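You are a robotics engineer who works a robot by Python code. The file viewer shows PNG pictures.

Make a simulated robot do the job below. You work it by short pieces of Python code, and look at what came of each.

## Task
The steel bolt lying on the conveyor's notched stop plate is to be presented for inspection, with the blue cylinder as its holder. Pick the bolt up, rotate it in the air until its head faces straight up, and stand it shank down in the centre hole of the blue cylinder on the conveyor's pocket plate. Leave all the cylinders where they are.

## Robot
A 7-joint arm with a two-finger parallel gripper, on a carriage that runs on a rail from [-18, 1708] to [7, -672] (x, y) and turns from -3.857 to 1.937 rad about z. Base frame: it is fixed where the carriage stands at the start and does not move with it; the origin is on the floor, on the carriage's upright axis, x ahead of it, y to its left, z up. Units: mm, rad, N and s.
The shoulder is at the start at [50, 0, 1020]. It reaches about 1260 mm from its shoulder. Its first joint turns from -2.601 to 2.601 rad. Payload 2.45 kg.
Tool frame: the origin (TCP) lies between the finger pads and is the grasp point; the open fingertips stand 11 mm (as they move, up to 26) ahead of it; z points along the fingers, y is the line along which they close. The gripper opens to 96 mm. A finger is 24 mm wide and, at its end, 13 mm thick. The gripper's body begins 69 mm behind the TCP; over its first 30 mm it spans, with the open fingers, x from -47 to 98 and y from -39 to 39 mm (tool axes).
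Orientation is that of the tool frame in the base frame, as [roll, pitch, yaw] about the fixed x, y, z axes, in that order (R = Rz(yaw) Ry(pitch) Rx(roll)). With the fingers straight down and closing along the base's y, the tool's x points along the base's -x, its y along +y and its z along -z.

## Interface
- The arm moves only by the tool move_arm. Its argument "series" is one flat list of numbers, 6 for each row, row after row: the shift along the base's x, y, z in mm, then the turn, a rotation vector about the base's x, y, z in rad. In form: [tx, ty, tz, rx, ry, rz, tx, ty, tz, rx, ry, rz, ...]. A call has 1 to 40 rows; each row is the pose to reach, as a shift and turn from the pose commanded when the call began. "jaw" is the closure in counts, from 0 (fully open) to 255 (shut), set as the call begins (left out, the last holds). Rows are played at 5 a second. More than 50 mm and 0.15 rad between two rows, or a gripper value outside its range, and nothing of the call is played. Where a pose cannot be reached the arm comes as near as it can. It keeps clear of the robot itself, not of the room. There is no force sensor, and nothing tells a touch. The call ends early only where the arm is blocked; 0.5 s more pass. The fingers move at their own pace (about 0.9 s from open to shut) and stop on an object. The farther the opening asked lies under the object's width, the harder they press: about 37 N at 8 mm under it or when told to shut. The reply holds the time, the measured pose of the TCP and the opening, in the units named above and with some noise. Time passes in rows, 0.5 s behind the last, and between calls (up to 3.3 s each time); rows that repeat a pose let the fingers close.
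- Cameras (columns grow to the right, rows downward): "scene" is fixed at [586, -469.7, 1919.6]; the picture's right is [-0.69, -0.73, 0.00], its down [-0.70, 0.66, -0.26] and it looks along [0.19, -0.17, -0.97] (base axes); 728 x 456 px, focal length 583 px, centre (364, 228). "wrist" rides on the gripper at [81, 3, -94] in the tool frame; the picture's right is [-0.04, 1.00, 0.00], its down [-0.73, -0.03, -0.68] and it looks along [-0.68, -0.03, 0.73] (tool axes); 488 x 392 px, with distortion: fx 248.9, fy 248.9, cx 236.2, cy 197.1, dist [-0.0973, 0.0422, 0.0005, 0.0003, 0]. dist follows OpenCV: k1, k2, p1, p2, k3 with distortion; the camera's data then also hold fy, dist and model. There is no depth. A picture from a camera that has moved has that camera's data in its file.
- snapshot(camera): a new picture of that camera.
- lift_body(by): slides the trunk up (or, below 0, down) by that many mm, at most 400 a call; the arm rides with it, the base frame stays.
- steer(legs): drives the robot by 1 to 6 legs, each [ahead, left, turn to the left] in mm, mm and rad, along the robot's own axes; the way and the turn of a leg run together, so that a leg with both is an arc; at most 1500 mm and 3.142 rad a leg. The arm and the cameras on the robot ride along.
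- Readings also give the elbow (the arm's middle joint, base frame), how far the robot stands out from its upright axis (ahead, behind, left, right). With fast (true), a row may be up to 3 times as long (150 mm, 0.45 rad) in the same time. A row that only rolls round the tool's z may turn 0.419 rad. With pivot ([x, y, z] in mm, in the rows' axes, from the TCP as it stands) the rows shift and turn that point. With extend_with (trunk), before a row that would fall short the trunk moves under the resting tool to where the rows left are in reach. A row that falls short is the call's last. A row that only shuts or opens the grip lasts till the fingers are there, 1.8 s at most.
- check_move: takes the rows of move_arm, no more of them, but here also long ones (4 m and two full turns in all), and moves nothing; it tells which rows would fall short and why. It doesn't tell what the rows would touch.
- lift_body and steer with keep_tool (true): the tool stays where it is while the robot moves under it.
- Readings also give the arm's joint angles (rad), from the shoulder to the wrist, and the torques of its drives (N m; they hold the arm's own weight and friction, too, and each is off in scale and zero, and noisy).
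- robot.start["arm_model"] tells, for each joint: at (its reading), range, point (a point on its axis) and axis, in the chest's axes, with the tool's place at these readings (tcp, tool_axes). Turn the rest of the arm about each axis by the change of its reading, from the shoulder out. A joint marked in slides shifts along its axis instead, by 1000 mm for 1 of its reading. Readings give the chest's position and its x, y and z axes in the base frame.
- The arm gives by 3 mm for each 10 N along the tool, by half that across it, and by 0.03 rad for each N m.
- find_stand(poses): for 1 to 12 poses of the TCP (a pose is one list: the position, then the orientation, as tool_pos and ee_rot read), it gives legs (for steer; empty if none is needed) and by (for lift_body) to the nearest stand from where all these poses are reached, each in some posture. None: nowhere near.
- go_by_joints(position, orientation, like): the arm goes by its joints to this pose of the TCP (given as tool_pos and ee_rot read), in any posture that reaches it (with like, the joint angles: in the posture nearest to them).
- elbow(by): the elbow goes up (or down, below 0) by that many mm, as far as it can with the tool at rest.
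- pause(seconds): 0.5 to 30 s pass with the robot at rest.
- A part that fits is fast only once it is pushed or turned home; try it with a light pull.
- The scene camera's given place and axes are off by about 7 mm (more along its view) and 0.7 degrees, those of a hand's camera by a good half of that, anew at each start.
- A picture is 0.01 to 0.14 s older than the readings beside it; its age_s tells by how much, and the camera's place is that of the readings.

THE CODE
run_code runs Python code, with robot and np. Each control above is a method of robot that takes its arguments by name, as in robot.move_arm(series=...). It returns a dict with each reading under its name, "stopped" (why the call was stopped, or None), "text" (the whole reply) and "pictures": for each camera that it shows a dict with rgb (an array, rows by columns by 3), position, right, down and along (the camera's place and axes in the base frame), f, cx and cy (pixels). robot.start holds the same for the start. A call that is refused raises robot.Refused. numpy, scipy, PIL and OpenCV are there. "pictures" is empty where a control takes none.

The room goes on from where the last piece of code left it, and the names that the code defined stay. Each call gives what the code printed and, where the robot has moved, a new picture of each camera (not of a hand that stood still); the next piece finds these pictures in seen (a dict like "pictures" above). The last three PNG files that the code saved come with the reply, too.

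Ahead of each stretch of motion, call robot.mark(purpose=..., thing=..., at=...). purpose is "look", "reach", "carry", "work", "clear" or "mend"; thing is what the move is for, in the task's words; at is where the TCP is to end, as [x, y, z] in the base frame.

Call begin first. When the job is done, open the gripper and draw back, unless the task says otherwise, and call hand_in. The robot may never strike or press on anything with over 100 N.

Request:
begin()

```text
The code runs in /workdir/runs/start0.
t: 0.0
tool_pos: [737.1, -80.3, 1086.1]
ee_rot: [3.14, 0.002, 3.141]
width: 96.0
joint angles: [0.117, 1.958, 0.141, 0.147, 0.0, -1.958, -0.117]
joint torques: [0.63, 22.37, 16.62, 11.8, -0.07, -0.07, -0.07]
elbow: [645.1, -70.3, 1265.3]
trunk travel left (down, up): [-525.0, 185.0]
robot x, y, heading: [-1.0, 1.1, -0.0]
stands out: [784.0, 219.0, 1920.0, 883.0]
chest position: [1.1, -0.1, 1021.1]
chest axes: [[1.0, 0.0, 0.0], [0.0, 1.0, 0.0], [0.0, 0.0, 1.0]]
at 0 s; pictures: scene, wrist
```

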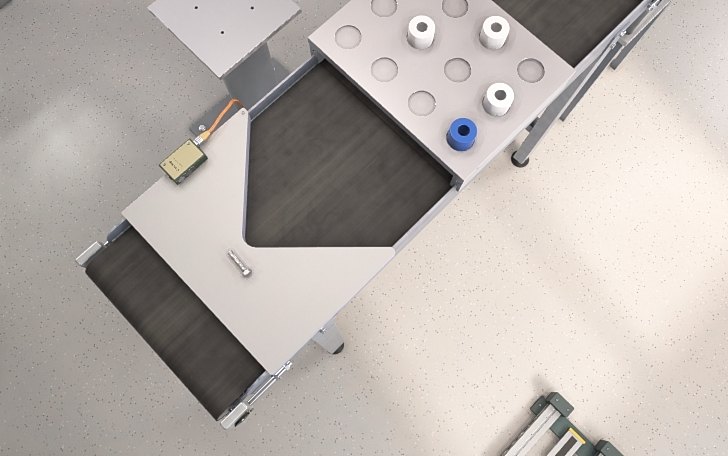

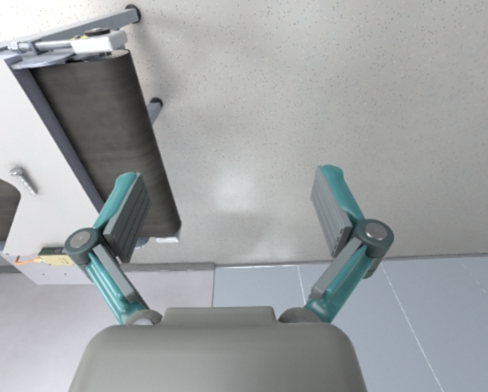

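```python
import json
from PIL import Image
s=robot.start
for k,v in s.items():
    if k=='pictures':
        for c,p in v.items():
            print(c,{a:(b if a!='rgb' else b.shape) for a,b in p.items()})
    else: print(k,v)
sc=s['pictures']['scene']; wr=s['pictures']['wrist']
def crop(p,x0,y0,x1,y1,k,name):
    im=Image.fromarray(p['rgb']).crop((x0,y0,x1,y1)).resize(((x1-x0)*k,(y1-y0)*k),Image.BICUBIC); im.save(name)
crop(sc,210,230,270,290,14,'a.png')
crop(sc,400,0,560,170,6,'b.png')
crop(wr,0,140,80,220,10,'c.png')
```

```text
stopped None
text t: 0.0
tool_pos: [737.1, -80.3, 1086.1]
ee_rot: [3.14, 0.002, 3.141]
width: 96.0
joint angles: [0.117, 1.958, 0.141, 0.147, 0.0, -1.958, -0.117]
joint torques: [0.63, 22.37, 16.62, 11.8, -0.07, -0.07, -0.07]
elbow: [645.1, -70.3, 1265.3]
trunk travel left (down, up): [-525.0, 185.0]
robot x, y, heading: [-1.0, 1.1, -0.0]
stands out: [784.0, 219.0, 1920.0, 883.0]
chest position: [1.1, -0.1, 1021.1]
chest axes: [[1.0, 0.0, 0.0], [0.0, 1.0, 0.0], [0.0, 0.0, 1.0]]
t 0.0
tool_pos [737.1, -80.3, 1086.1]
ee_rot [3.14, 0.002, 3.141]
width 96.0
joint angles [0.117, 1.958, 0.141, 0.147, 0.0, -1.958, -0.117]
joint torques [0.63, 22.37, 16.62, 11.8, -0.07, -0.07, -0.07]
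elbow [645.1, -70.3, 1265.3]
trunk travel left (down, up) [-525.0, 185.0]
robot x, y, heading [-1.0, 1.1, -0.0]
stands out [784.0, 219.0, 1920.0, 883.0]
chest position [1.1, -0.1, 1021.1]
chest axes [[1.0, 0.0, 0.0], [0.0, 1.0, 0.0], [0.0, 0.0, 1.0]]
scene {'position': array([ 586. , -469.7, 1919.6]), 'right': array([-0.6856, -0.728 ,  0.    ]), 'down': array([-0.7039,  0.6629, -0.2552]), 'along': array([ 0.1858, -0.1749, -0.9669]), 'f': 582.8, 'cx': 364.0, 'cy': 228.0, 'age_s': 0.051, 'rgb': (456, 728, 3)}
wrist {'position': array([ 655.5,  -77.6, 1179.1]), 'right': array([ 0.0395,  0.9992, -0.0011]), 'down': array([ 0.7333, -0.0282,  0.6793]), 'along': array([ 0.6788, -0.0277, -0.7338]), 'f': 248.9, 'cx': 236.2, 'cy': 197.1, 'fy': 248.9, 'dist': array([-0.0973,  0.0422,  0.0005,  0.0003,  0.    ]), 'model': 'radial', 'age_s': 0.029, 'rgb': (392, 488, 3)}
arm_model {'at': [0.11659, 1.95878, 0.14155, 0.14591, 0.0, -1.95878, -0.11659], 'range': [[-2.56563, 2.56563], [0.66323, 2.40855], [0.0, 0.29671], [0.0, 0.29671], [-2.86234, 2.86234], [-2.00713, 2.00713], [-3.00197, 3.00197]], 'point': [[50.0, 0.0, -130.0], [50.0, 0.0, 0.0], [492.7, -51.9, 182.1], [645.2, -69.7, 244.9], [645.2, -69.7, 244.9], [737.2, -80.5, 282.7], [737.2, -80.5, 217.7]], 'axis': [[0.0, 0.0, -1.0], [-0.1163, -0.9932, 0.0], [0.9194, -0.1077, 0.3783], [0.9194, -0.1077, 0.3783], [0.9194, -0.1077, 0.3783], [-0.1164, -0.9932, 0.0], [-0.0001, 0.0, -1.0]], 'slides': [False, False, True, True, False, False, False], 'tcp': [737.2, -80.5, 66.1], 'tool_axes': [[-1.0, 0.0, 0.0001], [0.0, 1.0, 0.0], [-0.0001, 0.0, -1.0]]}
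at 0 s; pictures: a.png, b.png, c.png
```

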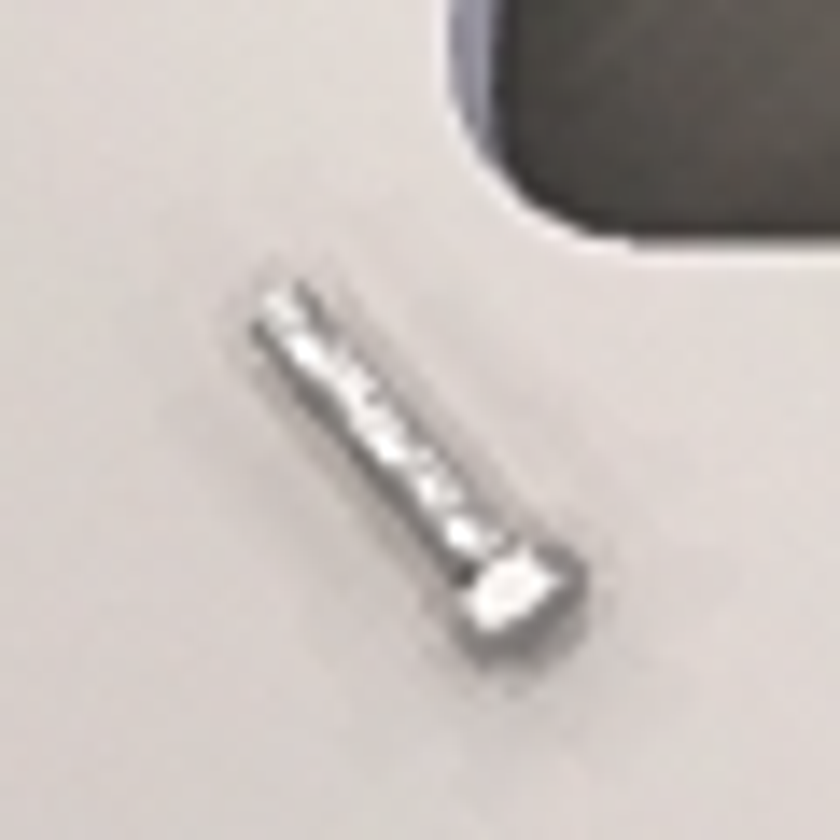

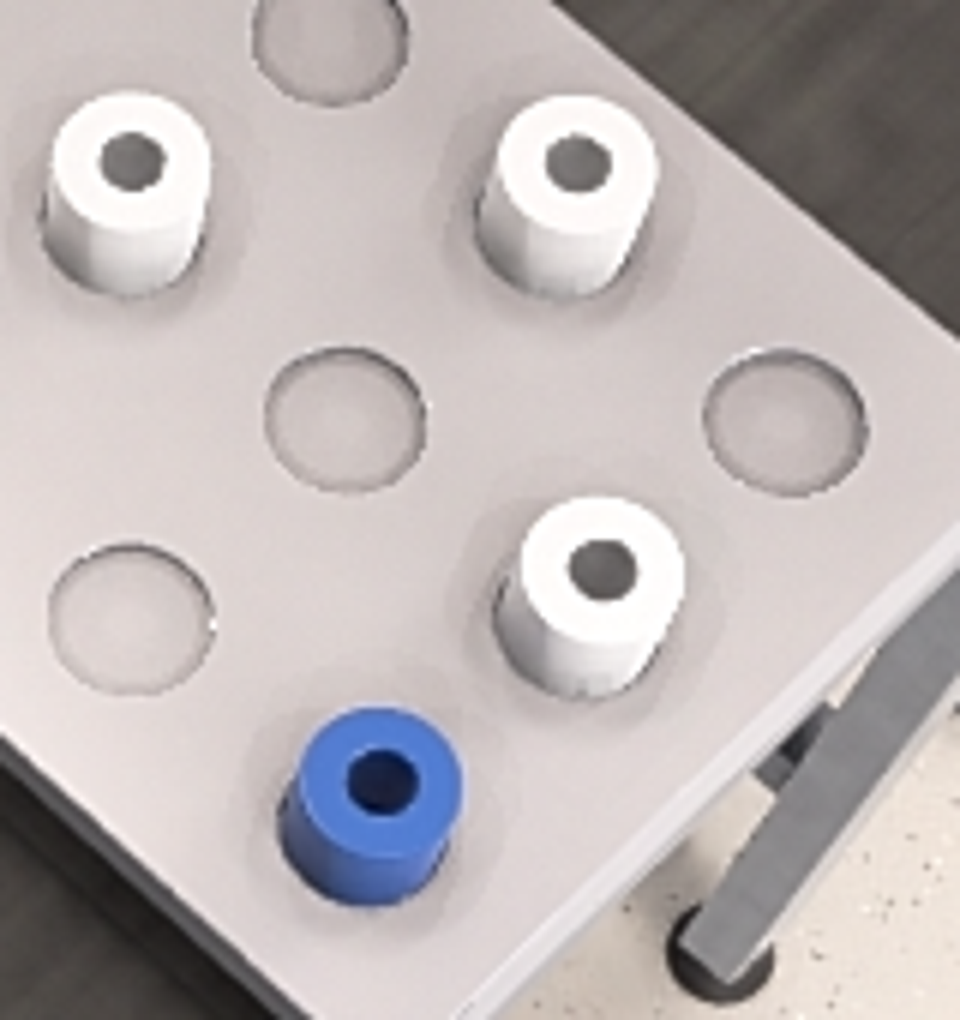

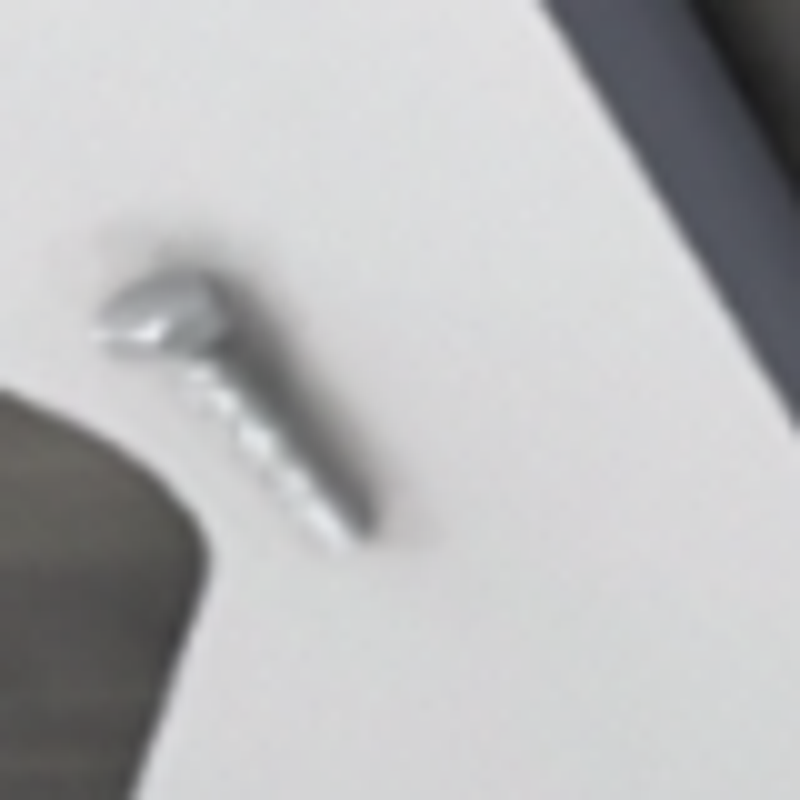

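```python
import cv2
from scipy.spatial.transform import Rotation as Rot
np.set_printoptions(precision=2,suppress=True)
def ray(p,u,v):
    if 'dist' in p:
        K=np.array([[p['f'],0,p['cx']],[0,p.get('fy',p['f']),p['cy']],[0,0,1.]])
        x,y=cv2.undistortPoints(np.array([[[u,v]]],float),K,np.array(p['dist'],float))[0,0]
    else:
        x,y=(u-p['cx'])/p['f'],(v-p['cy'])/p['f']
    d=x*np.array(p['right'])+y*np.array(p['down'])+np.array(p['along'])
    return np.array(p['position'],float),d/np.linalg.norm(d)
def proj(p,X):
    X=np.atleast_2d(X)-p['position']
    c=np.stack([X@p['right'],X@p['down'],X@p['along']],1)
    x,y=c[:,0]/c[:,2],c[:,1]/c[:,2]
    if 'dist' in p:
        k1,k2,p1,p2,k3=p['dist']; r2=x*x+y*y; g=1+k1*r2+k2*r2**2+k3*r2**3
        x,y=x*g+2*p1*x*y+p2*(r2+2*x*x), y*g+p1*(r2+2*y*y)+2*p2*x*y
    return np.stack([x*p['f']+p['cx'],y*p.get('fy',p['f'])+p['cy']],1)
def tri(*rs):
    A=np.zeros((3,3));b=np.zeros(3)
    for o,d in rs:
        M=np.eye(3)-np.outer(d,d);A+=M;b+=M@o
    X=np.linalg.solve(A,b)
    return X,[float(np.linalg.norm(np.cross(X-o,d))) for o,d in rs]
def atz(p,u,v,z):
    o,d=ray(p,u,v);return o+d*(z-o[2])/d[2]
print('head',tri(ray(sc,210+525/14-.5,230+605/14-.5),ray(wr,16-.5,140+31.5-.5)))
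print('tip',tri(ray(sc,210+275/14-.5,230+305/14-.5),ray(wr,35.5-.5,140+53.5-.5)))
crop(wr,0,0,244,300,4,'a.png')
crop(sc,60,80,420,440,3,'b.png')
```

```text
head (array([ 871.81, -446.54,  868.84]), [1.2039515618153365, 1.2039515618152237])
tip (array([ 925.79, -448.88,  863.52]), [2.1657033836728417, 2.1657033836728647])
at 0 s; pictures: a.png, b.png
```

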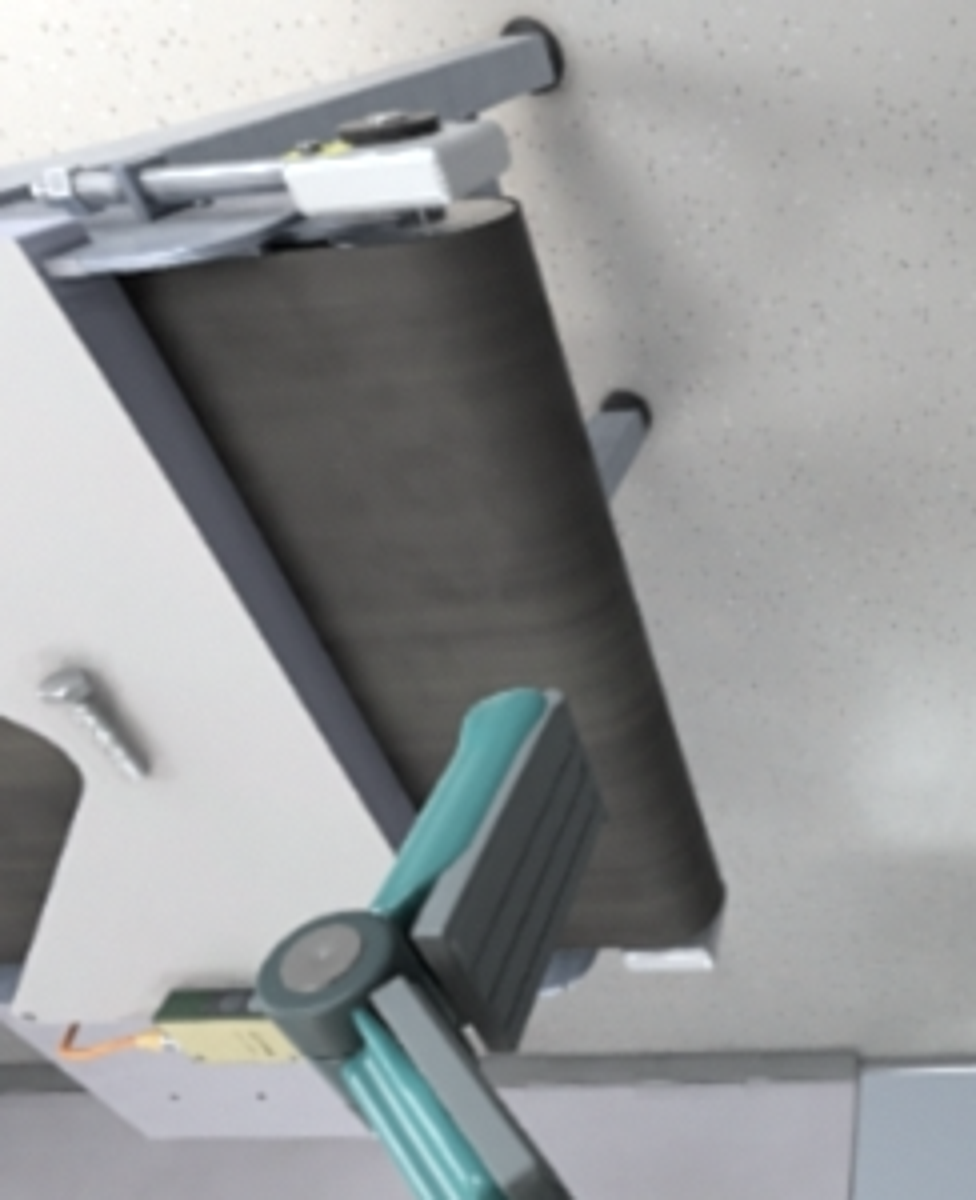

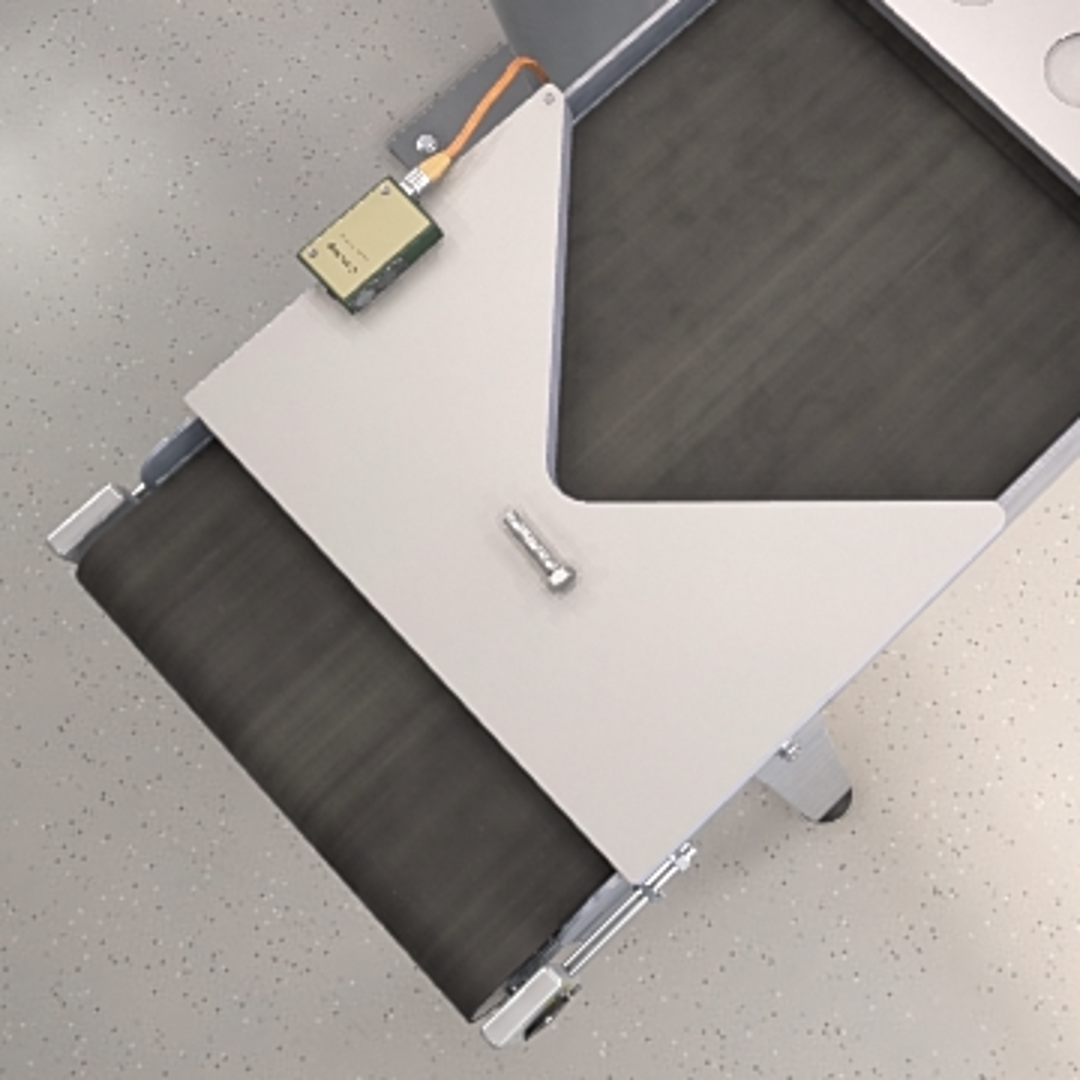

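```python
def avg(cam,n=6):
    ps=[]
    for i in range(n):
        r=robot.snapshot(camera=cam); ps.append(r['pictures'][cam])
    p=dict(ps[-1]); p['rgb']=np.mean([q['rgb'].astype(float) for q in ps],0).round().astype(np.uint8)
    for k in ['position','right','down','along']: p[k]=np.mean([q[k] for q in ps],0)
    p['r']={k:v for k,v in r.items() if k!='pictures'}
    p['poss']=np.array([q['position'] for q in ps])
    return p
S0=avg('scene',8); W0=avg('wrist',8)
print(W0['r']); print(W0['poss'])
def crop(p,x0,y0,x1,y1,k,name,pts=None,gain=1.0,gam=1.0):
    a=p['rgb'][y0:y1,x0:x1].astype(float)/255
    a=(np.clip(a*gain,0,1)**gam*255).astype(np.uint8)
    a=cv2.resize(a,None,fx=k,fy=k,interpolation=cv2.INTER_CUBIC)
    if pts is not None:
        for u,v in pts:
            cv2.circle(a,(int(round((u-x0+.5)*k-.5)),int(round((v-y0+.5)*k-.5))),2,(255,0,0),-1)
    Image.fromarray(a).save(name)
crop(S0,440,108,486,158,20,'a.png',gam=0.6)
crop(W0,90,160,170,270,9,'b.png')
crop(W0,295,155,375,265,9,'c.png')
for n,(u,v) in {'stop_far':(60+185/3,80+398/3),'stop_near':(60+635/3,80+885/3),'stop_near2':(60+1003/3,80+515/3),'stop_far2':(60+550/3,80+85/3)}.items(): print(n,atz(S0,u,v,858))
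for z in (860,880,900):
    print(z,[atz(S0,u,v,z) for u,v in [(308,37),(464,182),(575,70)]],atz(S0,460.7,138.3,z), atz(S0,463.2,129.8,z+50))
```

```text
{'stopped': None, 'text': 'taken', 'taken': ''}
[[ 655.5  -77.6 1179.1]
 [ 655.5  -77.6 1179.1]
 [ 655.5  -77.6 1179.1]
 [ 655.5  -77.6 1179.1]
 [ 655.5  -77.6 1179.1]
 [ 655.5  -77.6 1179.1]
 [ 655.5  -77.6 1179.1]
 [ 655.5  -77.6 1179.1]]
stop_far [1127.09 -347.67  858.  ]
stop_near [ 706.31 -358.89  858.  ]
stop_near2 [ 718.02 -671.61  858.  ]
stop_far2 [1134.25 -655.77  858.  ]
860 [array([1164.67, -856.22,  860.  ]), array([ 724.47, -863.81,  860.  ]), array([  737.57, -1199.36,   860.  ])] [ 792.05 -924.01  860.  ] [ 791.12 -918.29  910.  ]
880 [array([1153.74, -848.93,  880.  ]), array([ 721.85, -856.37,  880.  ]), array([  734.71, -1185.59,   880.  ])] [ 788.16 -915.43  880.  ] [ 787.06 -909.4   930.  ]
900 [array([1142.82, -841.63,  900.  ]), array([ 719.24, -848.93,  900.  ]), array([  731.85, -1171.82,   900.  ])] [ 784.27 -906.86  900.  ] [ 782.99 -900.52  950.  ]
at 0 s; pictures: a.png, b.png, c.png
```

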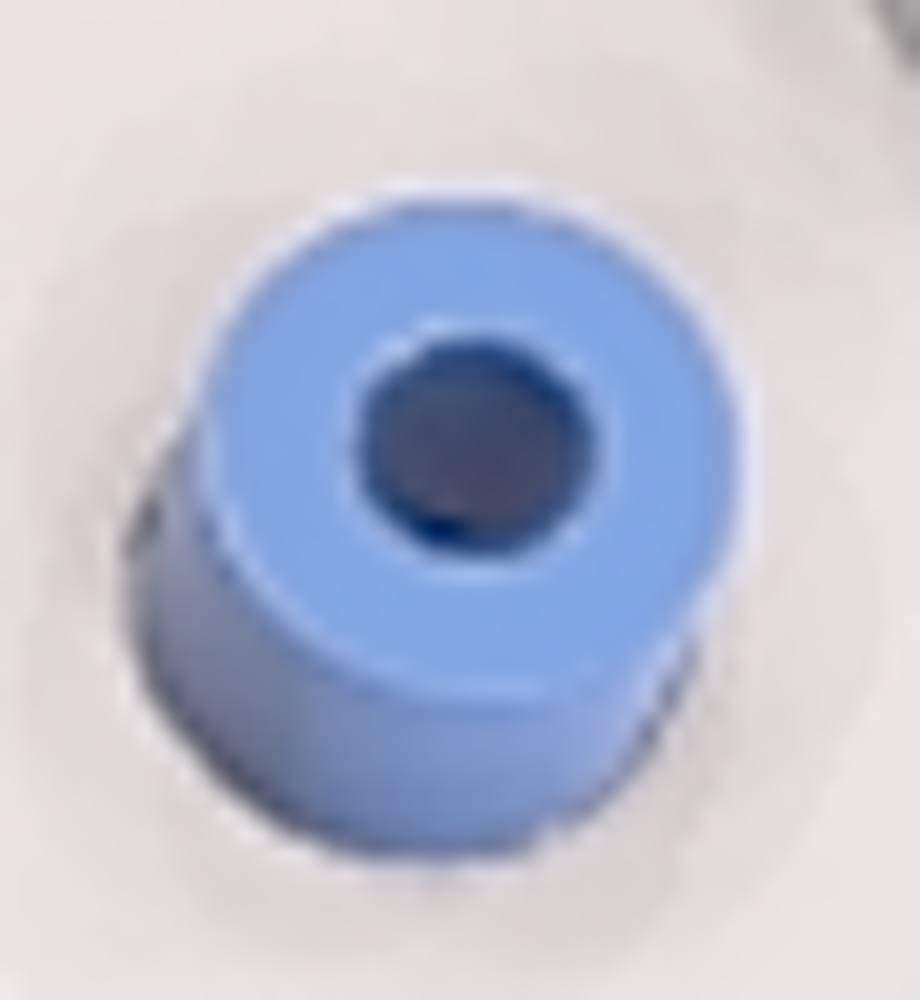

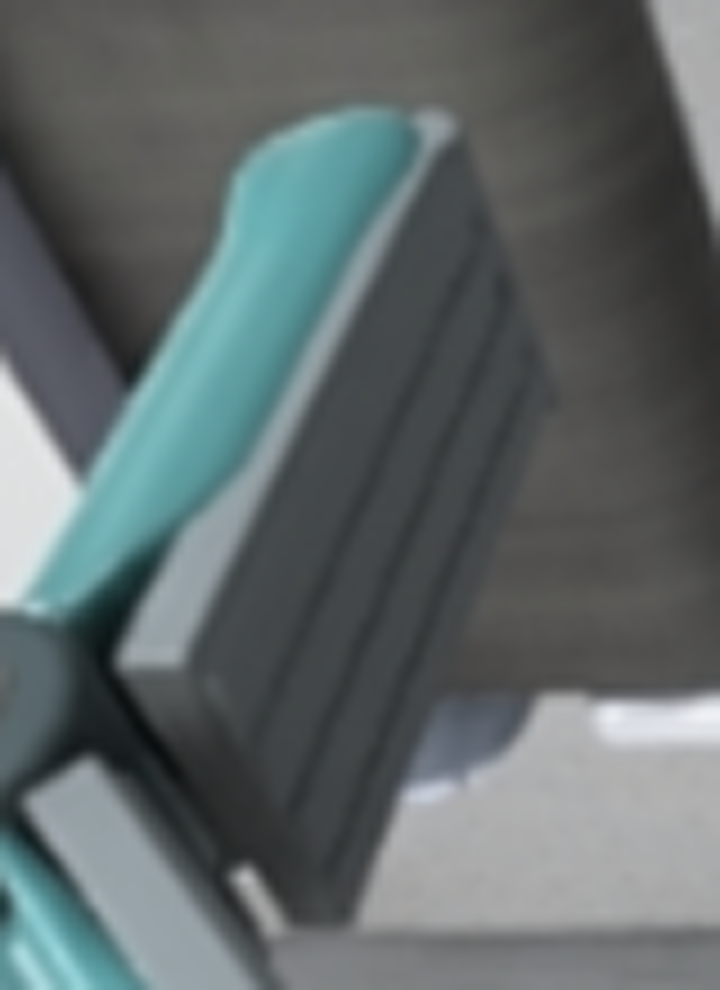

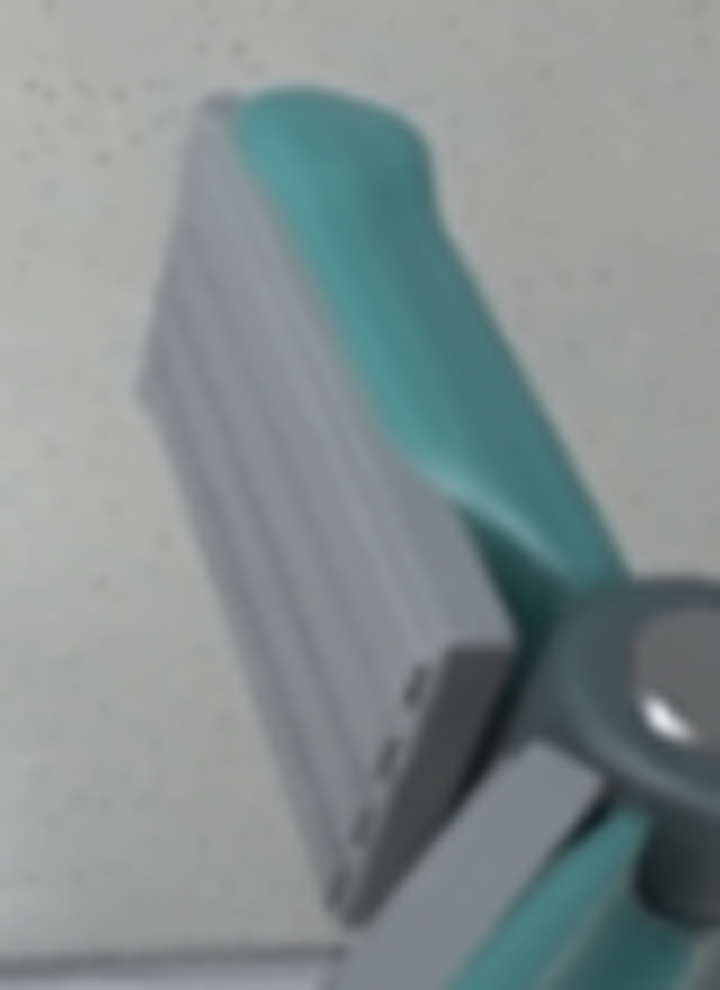

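```python
def RT(r): return Rot.from_euler('xyz',r['ee_rot']).as_matrix(), np.array(r['tool_pos'],float)
def totool(p,r):
    R,t=RT(r); q=dict(p); q['position']=R.T@(p['position']-t)
    for k in ['right','down','along']: q[k]=R.T@p[k]
    return q
Wt=totool(wr,s); print({k:np.round(Wt[k],4).tolist() for k in ['position','right','down','along']})
def aty(p,u,v,y):
    o,d=ray(p,u,v);return o+d*(y-o[1])/d[1]
L=[(90+a/9-.5,160+b/9-.5) for a,b in [(455,112),(558,400),(187,668),(350,925)]]
Rr=[(295+a/9-.5,155+b/9-.5) for a,b in [(200,97),(137,395),(445,648),(335,920)]]
for l,r_ in zip(L,Rr):
    a=aty(Wt,*l,-48);b=aty(Wt,*r_,48);print(a,b)
def rows_to(R0,t0,poses):
    out=[]
    for R,t in poses:
        out+=list(t-t0)+list(Rot.from_matrix(R@R0.T).as_rotvec())
    return [float(x) for x in out]
R0,t0=RT(s)
Rd=np.diag([-1.,1,-1])
def Rplace(az,dip=0):
    az=np.radians(az);dip=np.radians(dip)
    z=np.array([np.cos(az)*np.cos(dip),np.sin(az)*np.cos(dip),-np.sin(dip)])
    x=np.array([np.cos(az)*np.sin(dip),np.sin(az)*np.sin(dip),np.cos(dip)])
    return np.stack([x,np.cross(z,x),z],1)
for az in (-130,-110,-90,-70,-20,0):
    R=Rplace(az,4)
    r=robot.check_move(series=rows_to(R0,t0,[(Rd,np.array([872,-447,885.])),(Rd,np.array([872,-447,960.])),(R,np.array([785,-910,1020.])-20*R[:,2]),(R,np.array([785,-910,945.])-20*R[:,2])]))
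    print(az,r)
```

```text
{'position': [81.4154, 2.8, -93.1587], 'right': [-0.0389, 0.9992, 0.0028], 'down': [-0.7347, -0.0267, -0.6779], 'along': [-0.6773, -0.0285, 0.7351]}
[ 10.07 -48.     4.58] [-7.67 48.   30.16]
[-11.76 -48.     4.24] [-35.01  48.    29.94]
[ 10.62 -48.   -34.94] [ -5.14  48.   -20.75]
[ -9.51 -48.   -34.56] [-29.4   48.   -20.59]
-130 {'stopped': None, 'text': 'would fall short: row 3, 4 (row 3: joint 3, 4 at its end (1 is at the shoulder); short by 299.0 mm and 1.117 rad; no clear posture reaches the last pose from here; with extend_with the robot looks for a place from which the rows are in reach)', 'would fall short': 'row 3, 4 (row 3: joint 3, 4 at its end (1 is at the shoulder); short by 299.0 mm and 1.117 rad; no clear posture reaches the last pose from here; with extend_with the robot looks for a place from which the rows are in reach)', 'pictures': {}}
-110 {'stopped': None, 'text': 'would fall short: row 3, 4 (row 3: joint 3, 4 at its end (1 is at the shoulder); short by 187.0 mm and 0.768 rad; no clear posture reaches the last pose from here; with extend_with the robot looks for a place from which the rows are in reach)', 'would fall short': 'row 3, 4 (row 3: joint 3, 4 at its end (1 is at the shoulder); short by 187.0 mm and 0.768 rad; no clear posture reaches the last pose from here; with extend_with the robot looks for a place from which the rows are in reach)', 'pictures': {}}
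-90 {'stopped': None, 'text': 'every row is in reach', 'every row is in reach': '', 'pictures': {}}
-70 {'stopped': None, 'text': 'every row is in reach', 'every row is in reach': '', 'pictures': {}}
-20 {'stopped': None, 'text': 'would fall short: row 3, 4 (row 3: joint 7 at its end (1 is at the shoulder); short by 103.0 mm and 0.646 rad; another posture of the arm reaches the last pose; with extend_with the robot looks for a place from which the rows are in reach)', 'would fall short': 'row 3, 4 (row 3: joint 7 at its end (1 is at the shoulder); short by 103.0 mm and 0.646 rad; another posture of the arm reaches the last pose; with extend_with the robot looks for a place from which the rows are in reach)', 'pictures': {}}
0 {'stopped': None, 'text': 'would fall short: row 3 (row 3: joint 3, 4 at its end (1 is at the shoulder); short by 282.0 mm and 1.833 rad; another posture of the arm reaches the last pose; with extend_with the robot looks for a place from which the rows are in reach)', 'would fall short': 'row 3 (row 3: joint 3, 4 at its end (1 is at the shoulder); short by 282.0 mm and 1.833 rad; another posture of the arm reaches the last pose; with extend_with the robot looks for a place from which the rows are in reach)', 'pictures': {}}
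at 0 s; pictures: scene, wrist
```

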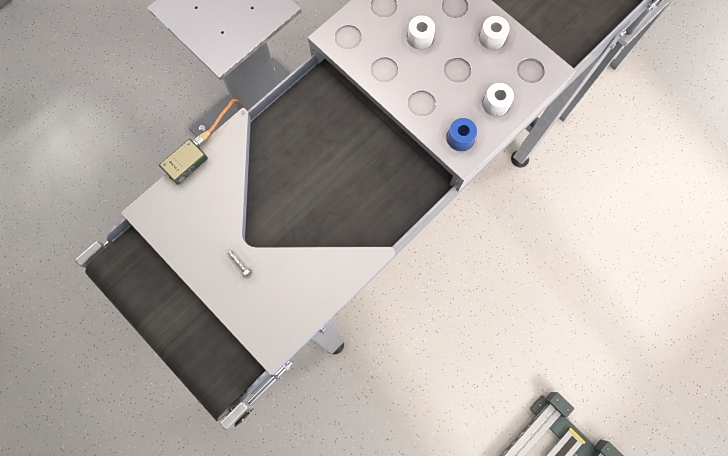

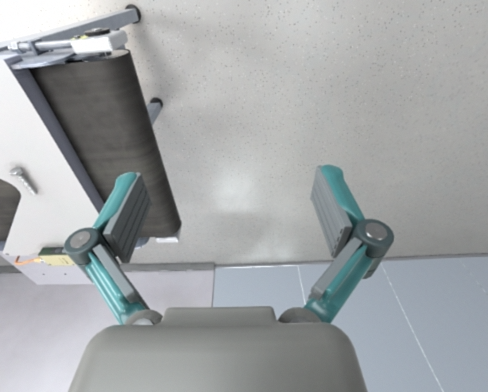

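```python
from scipy.spatial.transform import Slerp
h=atz(S0,210+525/14-.5,230+605/14-.5,868); tp=atz(S0,210+275/14-.5,230+305/14-.5,864)
print(h,tp,np.degrees(np.arctan2(*(tp-h)[[1,0]])))
cmd={'R':Rd.copy(),'t':np.array([737.2,-80.4,1086.6])}
def ease(n):
    u=np.arange(1,n+1)/n; return 0.5-0.5*np.cos(np.pi*u)
def bez(P,u):
    P=[np.array(p,float) for p in P]
    while len(P)>1: P=[a*(1-u)+b*u for a,b in zip(P[:-1],P[1:])]
    return P[0]
def path(R1,t1,n,ctrl=(),rot_span=(0,1)):
    sl=Slerp([0,1],Rot.from_matrix([cmd['R'],R1]))
    P=[cmd['t']]+list(ctrl)+[t1]
    us=np.linspace(0,1,400); pts=np.array([bez(P,u) for u in us]); d=np.r_[0,np.cumsum(np.linalg.norm(np.diff(pts,axis=0),axis=1))]
    out=[]
    for i,e in enumerate(ease(n)):
        t=bez(P,np.interp(e*d[-1],d,us)) if d[-1]>1e-6 else np.array(t1,float)
        w=np.clip(((i+1)/n-rot_span[0])/(rot_span[1]-rot_span[0]),0,1); w=0.5-0.5*np.cos(np.pi*w)
        out.append((sl(min(1,w)).as_matrix(),t))
    return out
def steps(ps):
    q=[(cmd['R'],cmd['t'])]+ps
    return max(np.linalg.norm(b[1]-a[1]) for a,b in zip(q[:-1],q[1:])), max(Rot.from_matrix(b[0]@a[0].T).magnitude() for a,b in zip(q[:-1],q[1:]))
def play(ps,**kw):
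    r=robot.move_arm(series=rows_to(cmd['R'],cmd['t'],ps),**kw)
    cmd['R'],cmd['t']=ps[-1][0].copy(),np.array(ps[-1][1],float)
    print(r['text']); 
    R,t=RT(r); print('err',t-cmd['t'],np.degrees(Rot.from_matrix(R@cmd['R'].T).as_rotvec()))
    return r
yaw=np.arctan2(*(tp-h)[[1,0]])
R1=Rot.from_rotvec([0,0,yaw]).as_matrix()@Rd
t1=np.array([868,-447,945.])
ps=path(R1,t1,15,ctrl=[np.array([850,-400,1040.])])
print(steps(ps))
robot.mark(purpose='reach',thing='steel bolt',at=[868,-447,886])
r1=play(ps,jaw=135)
W1=avg('wrist',6); S1=avg('scene',6)
crop(W1,156,60,316,260,5,'a.png')
```

```text
[ 873.22 -446.13  868.  ] [ 927.73 -448.05  864.  ] -2.0137668225915712
(np.float64(44.373129580473886), 0.003673847413085976)
t: 3.5
tool_pos: [867.9, -448.0, 943.5]
ee_rot: [-3.141, -0.004, 3.111]
width: 44.8
joint angles: [0.501, 1.721, 0.241, 0.244, -0.002, -1.724, -0.469]
joint torques: [0.85, 29.95, 7.26, 4.74, -0.14, 0.03, -0.1]
elbow: [782.7, -402.0, 1147.6]
joints allow a turn about the tool's z of: [3.316, -2.443]
trunk travel left (down, up): [-525.0, 185.0]
robot x, y, heading: [-1.0, 1.1, -0.0]
stands out: [920.0, 219.0, 1920.0, 883.0]
chest position: [1.1, -0.1, 1021.1]
chest axes: [[1.0, 0.0, 0.0], [0.0, 1.0, 0.0], [0.0, 0.0, 1.0]]
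err [-0.1 -1.  -1.5] [-0.03  0.23  0.26]
at 4 s; pictures: scene, wrist, a.png
```

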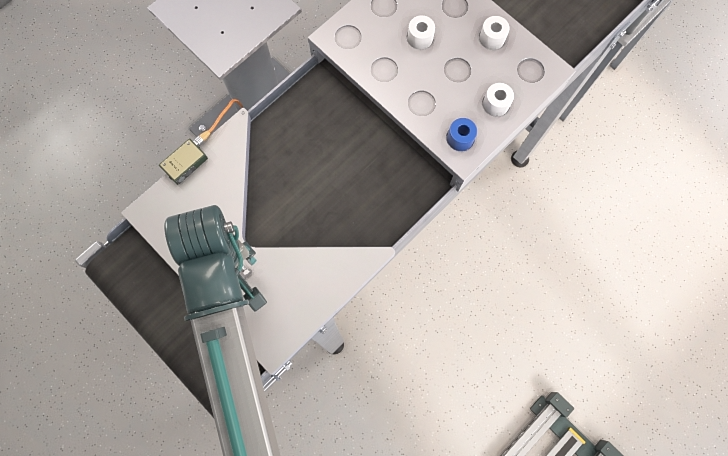

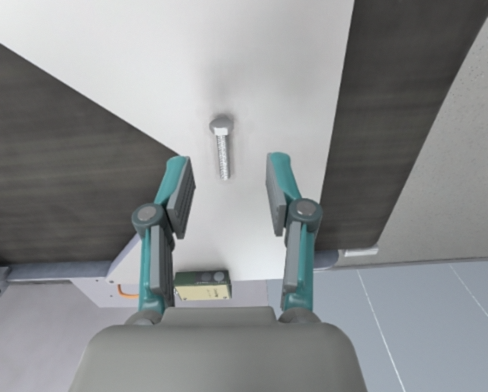

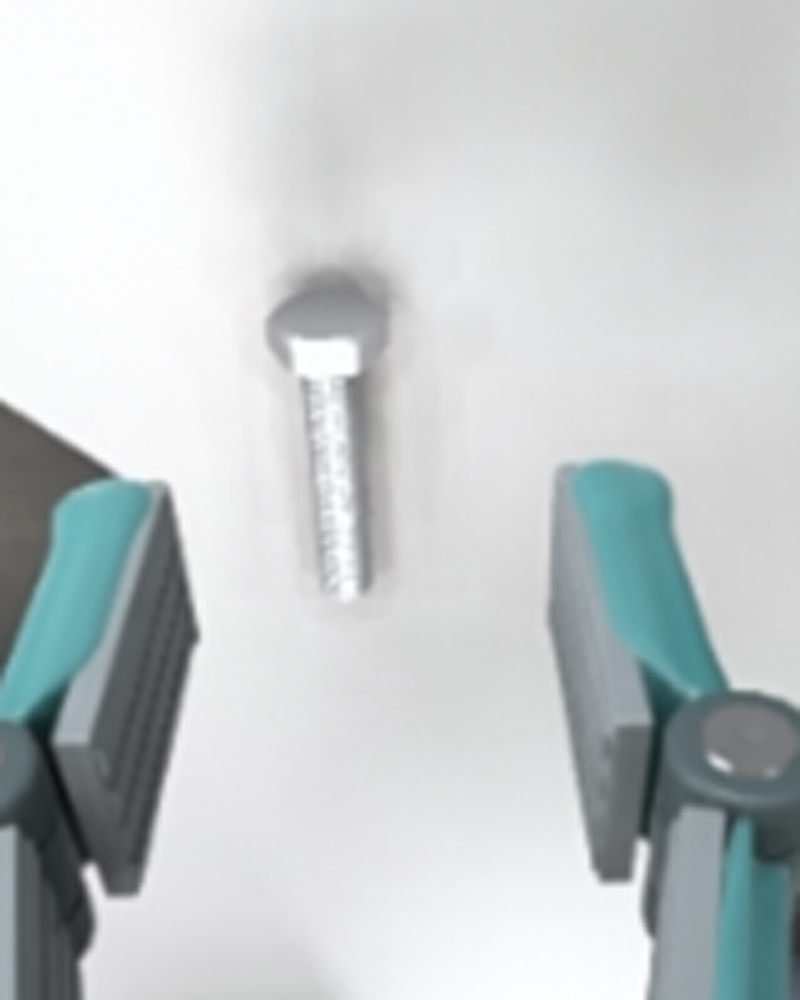

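```python
W1s=seen['wrist']
print(W1['position'],W1s['position'],r1['pictures']['wrist']['position'])
crop(W1,196,104,248,190,12,'a.png',gam=1.6)
crop(W1,90,225,250,315,7,'b.png')
crop(W0,0,225,100,295,11,'c.png')
```

```text
Traceback (most recent call last):
  File "code6", line 3, in <module>
    print(W1['position'],W1s['position'],r1['pictures']['wrist']['position'])
                                         ~~~~~~~~~~~~~~^^^^^^^^^
KeyError: 'wrist'
at 4 s; pictures: none, as the robot has not moved
```

```python
crop(S0,110,90,270,230,7,'a.png')
crop(W1,155,145,305,245,8,'b.png')
crop(W0,0,155,50,205,18,'c.png')
```

```text
at 4 s; pictures: a.png, b.png, c.png
```

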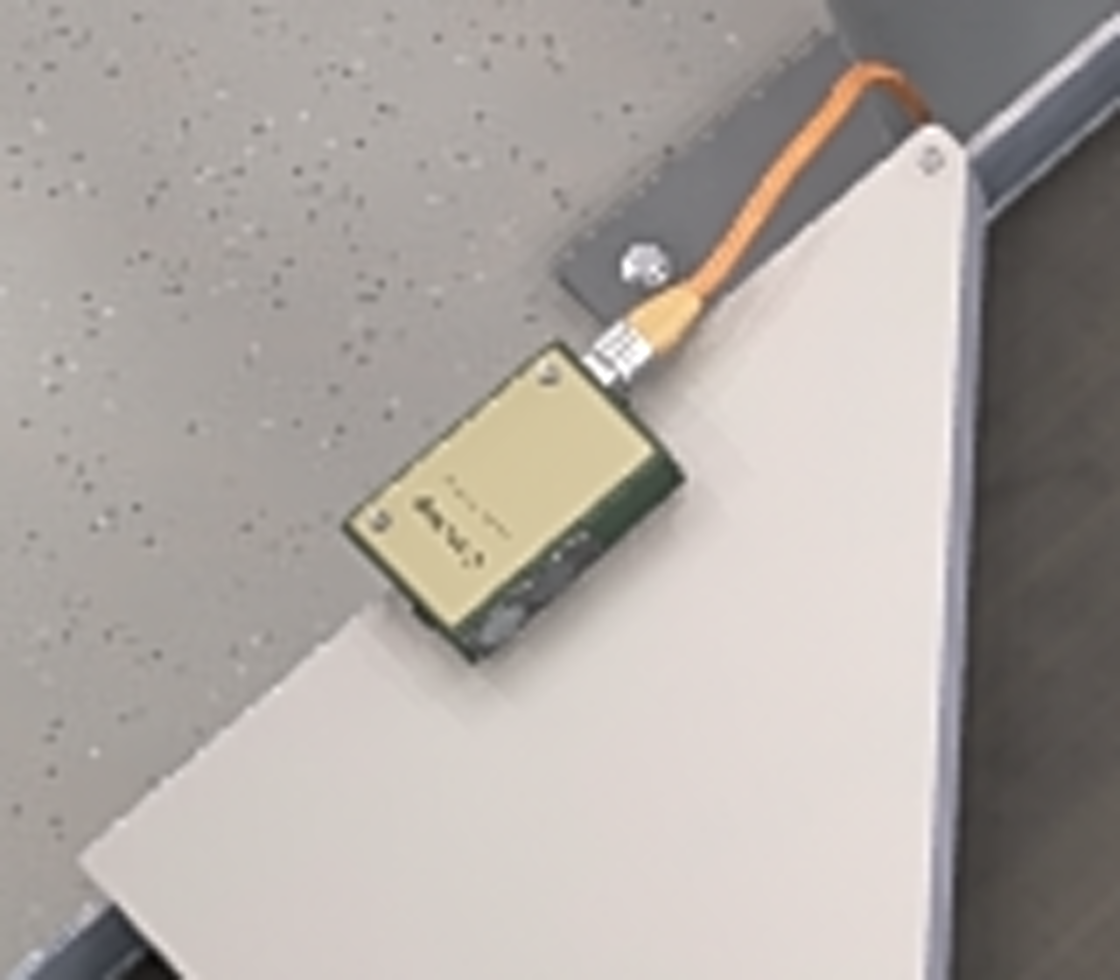

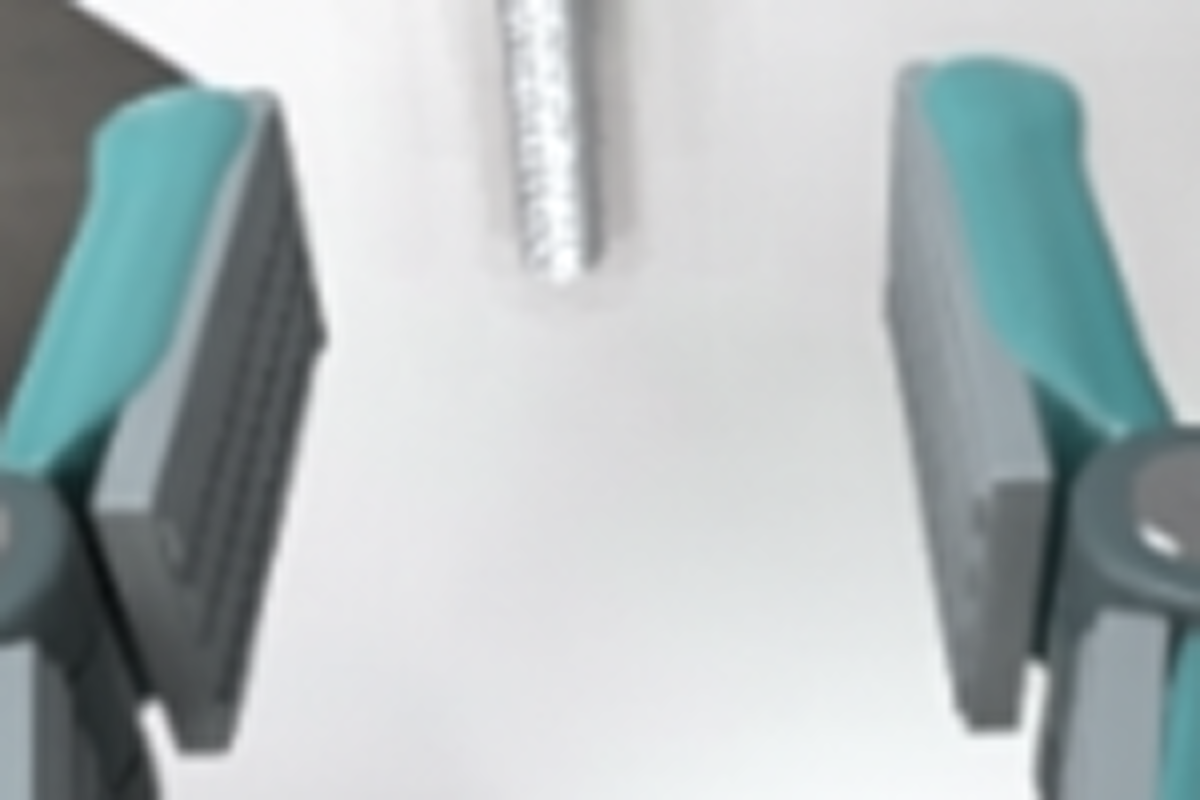

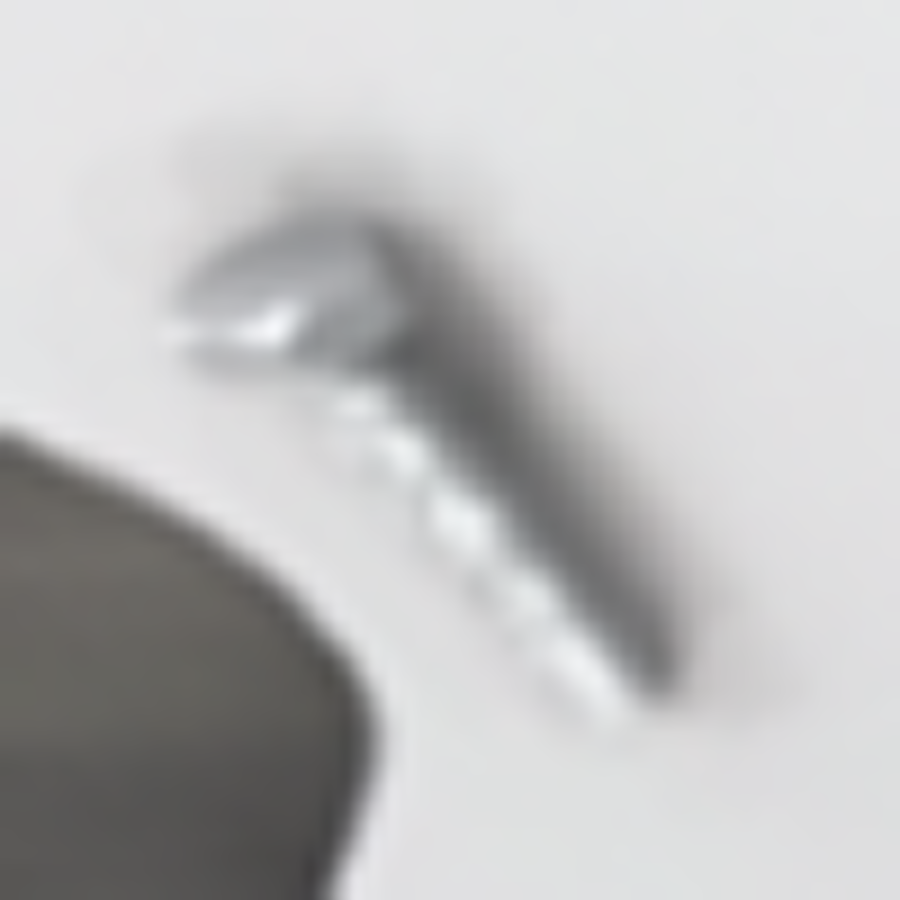

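```python
print(W1['position'],W1s['position'],W1['poss'])
crop(W1,196,104,248,190,12,'a.png',gam=1.6)
crop(W1,90,225,250,315,7,'b.png')
crop(W0,0,225,100,295,11,'c.png')
```

```text
[ 787.5 -443.1 1037.1] [ 787.5 -443.1 1037.1] [[ 787.5 -443.1 1037.1]
 [ 787.5 -443.1 1037.1]
 [ 787.5 -443.1 1037.1]
 [ 787.5 -443.1 1037.1]
 [ 787.5 -443.1 1037.1]
 [ 787.5 -443.1 1037.1]]
at 4 s; pictures: a.png, b.png, c.png
```

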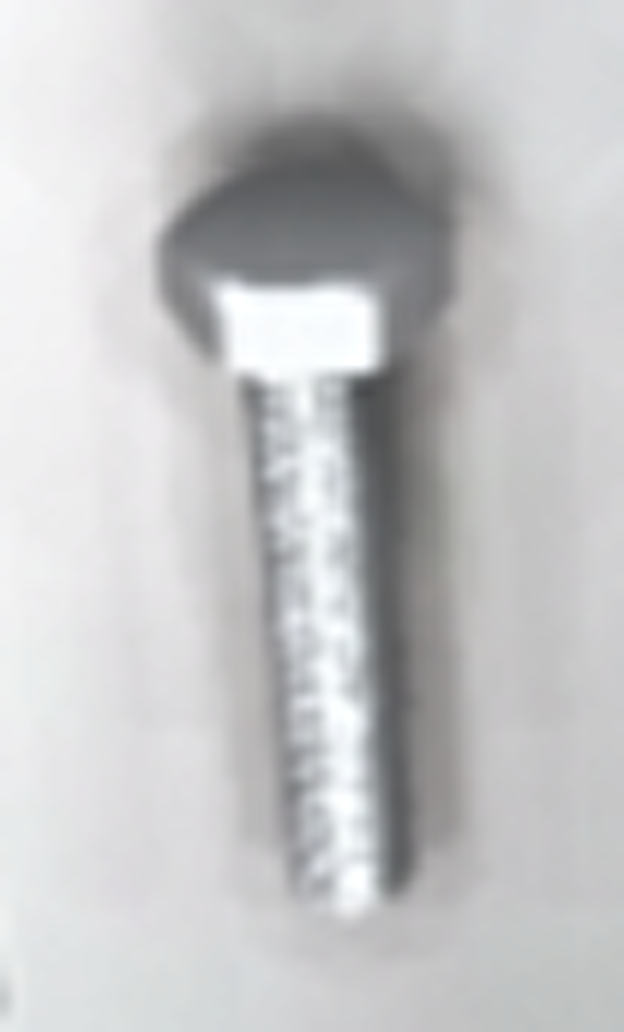

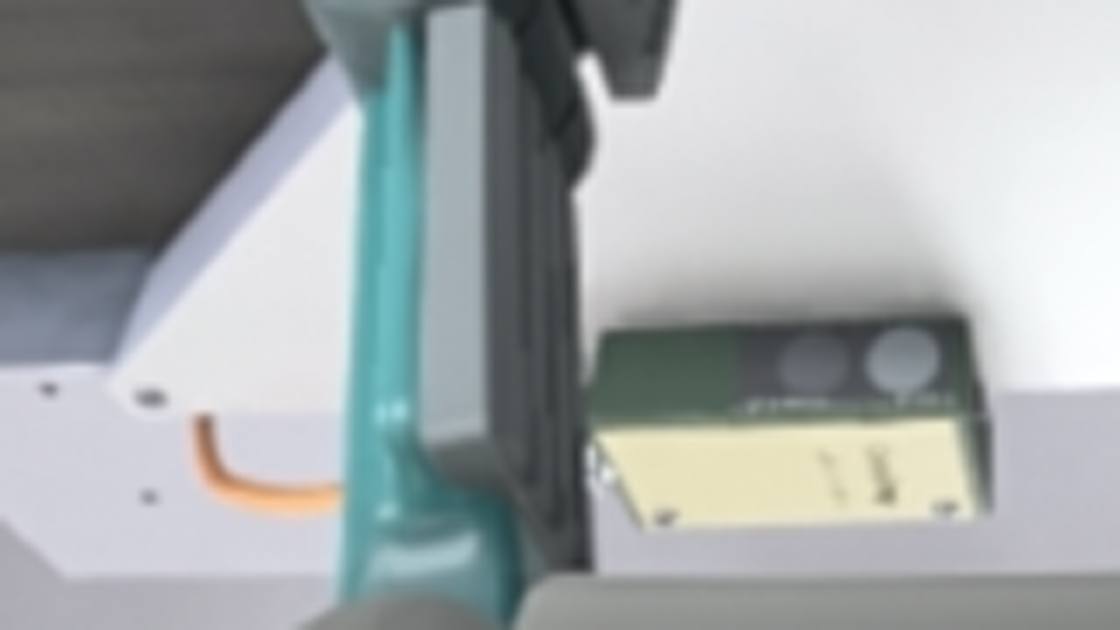

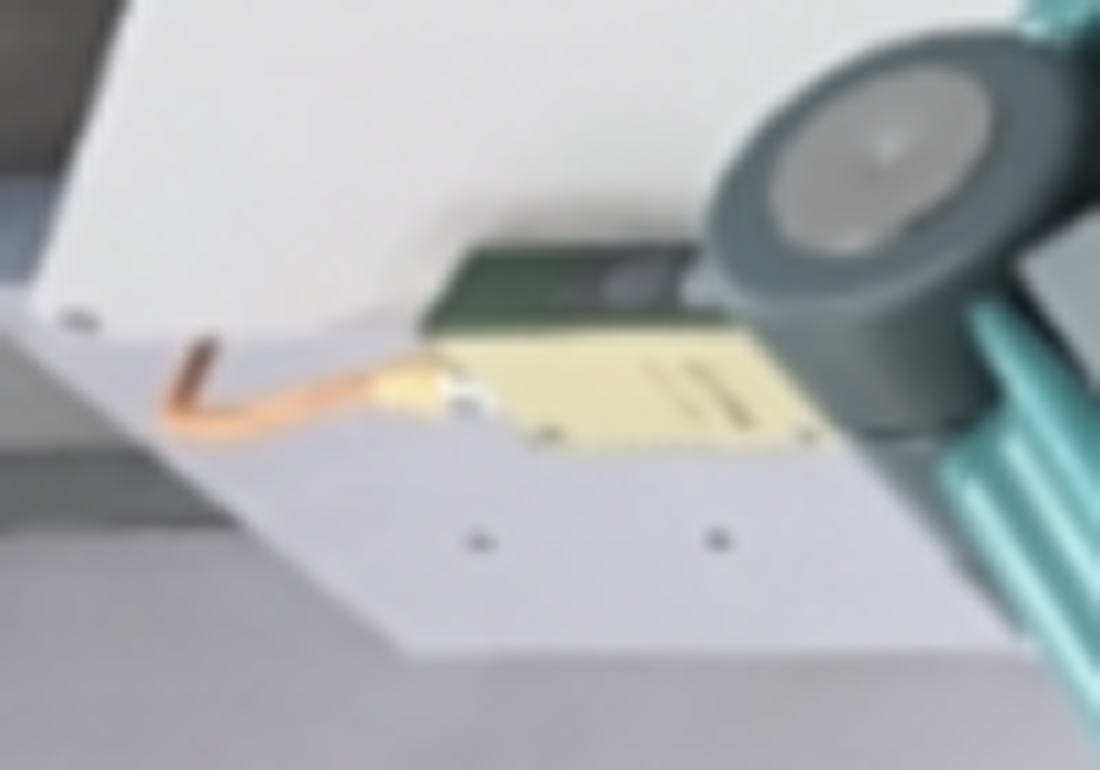

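```python
from scipy.optimize import least_squares
from scipy.ndimage import map_coordinates, gaussian_filter1d
print({k:np.round(totool(W1,r1)[k],4).tolist() for k in ['position','right','down','along']})
def cp(x0,y0,k): return lambda a,b:(x0+a/k-.5,y0+b/k-.5)
def edge(p,a,b,n=14,hw=3.5):
    g=p['rgb'].astype(float).mean(2); a=np.array(a,float);b=np.array(b,float); d=(b-a)/np.linalg.norm(b-a); nn=np.array([-d[1],d[0]]); out=[]
    ss=np.arange(-hw,hw+.01,.1)
    for u in np.linspace(0,1,n):
        c=a+(b-a)*u
        pr=np.mean([map_coordinates(g,[c[1]+ss*nn[1]+o*d[1],c[0]+ss*nn[0]+o*d[0]],order=3) for o in (-1.5,-.5,.5,1.5)],0)
        gr=np.abs(np.gradient(gaussian_filter1d(pr,4))); i=gr.argmax(); out.append(c+ss[i]*nn)
    return np.array(out)
E={}
E['rear']=[('S0',edge(S0,(135,229),(260,368))),('W1',edge(W1,(353,8),(326,180),hw=5)),('W0',edge(W0,(12,74),(94,206),hw=5))]
E['notch']=[('S0',edge(S0,(262,246.5),(385,246.8))),('W1',edge(W1,(6,47),(172,151),hw=5))]
for nm,p in (('S0',S0),('W1',W1),('W0',W0)):
    pts=np.vstack([e for v in E.values() for n,e in v if n==nm])
    crop(p,0,0,p['rgb'].shape[1],p['rgb'].shape[0],2,nm+'.png',pts=pts)
```

```text
{'position': [80.886, 2.3832, -93.2786], 'right': [-0.0404, 0.9991, -0.0011], 'down': [-0.7339, -0.0304, -0.6786], 'along': [-0.6781, -0.0266, 0.7345]}
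at 4 s; pictures: S0.png, W1.png, W0.png
```

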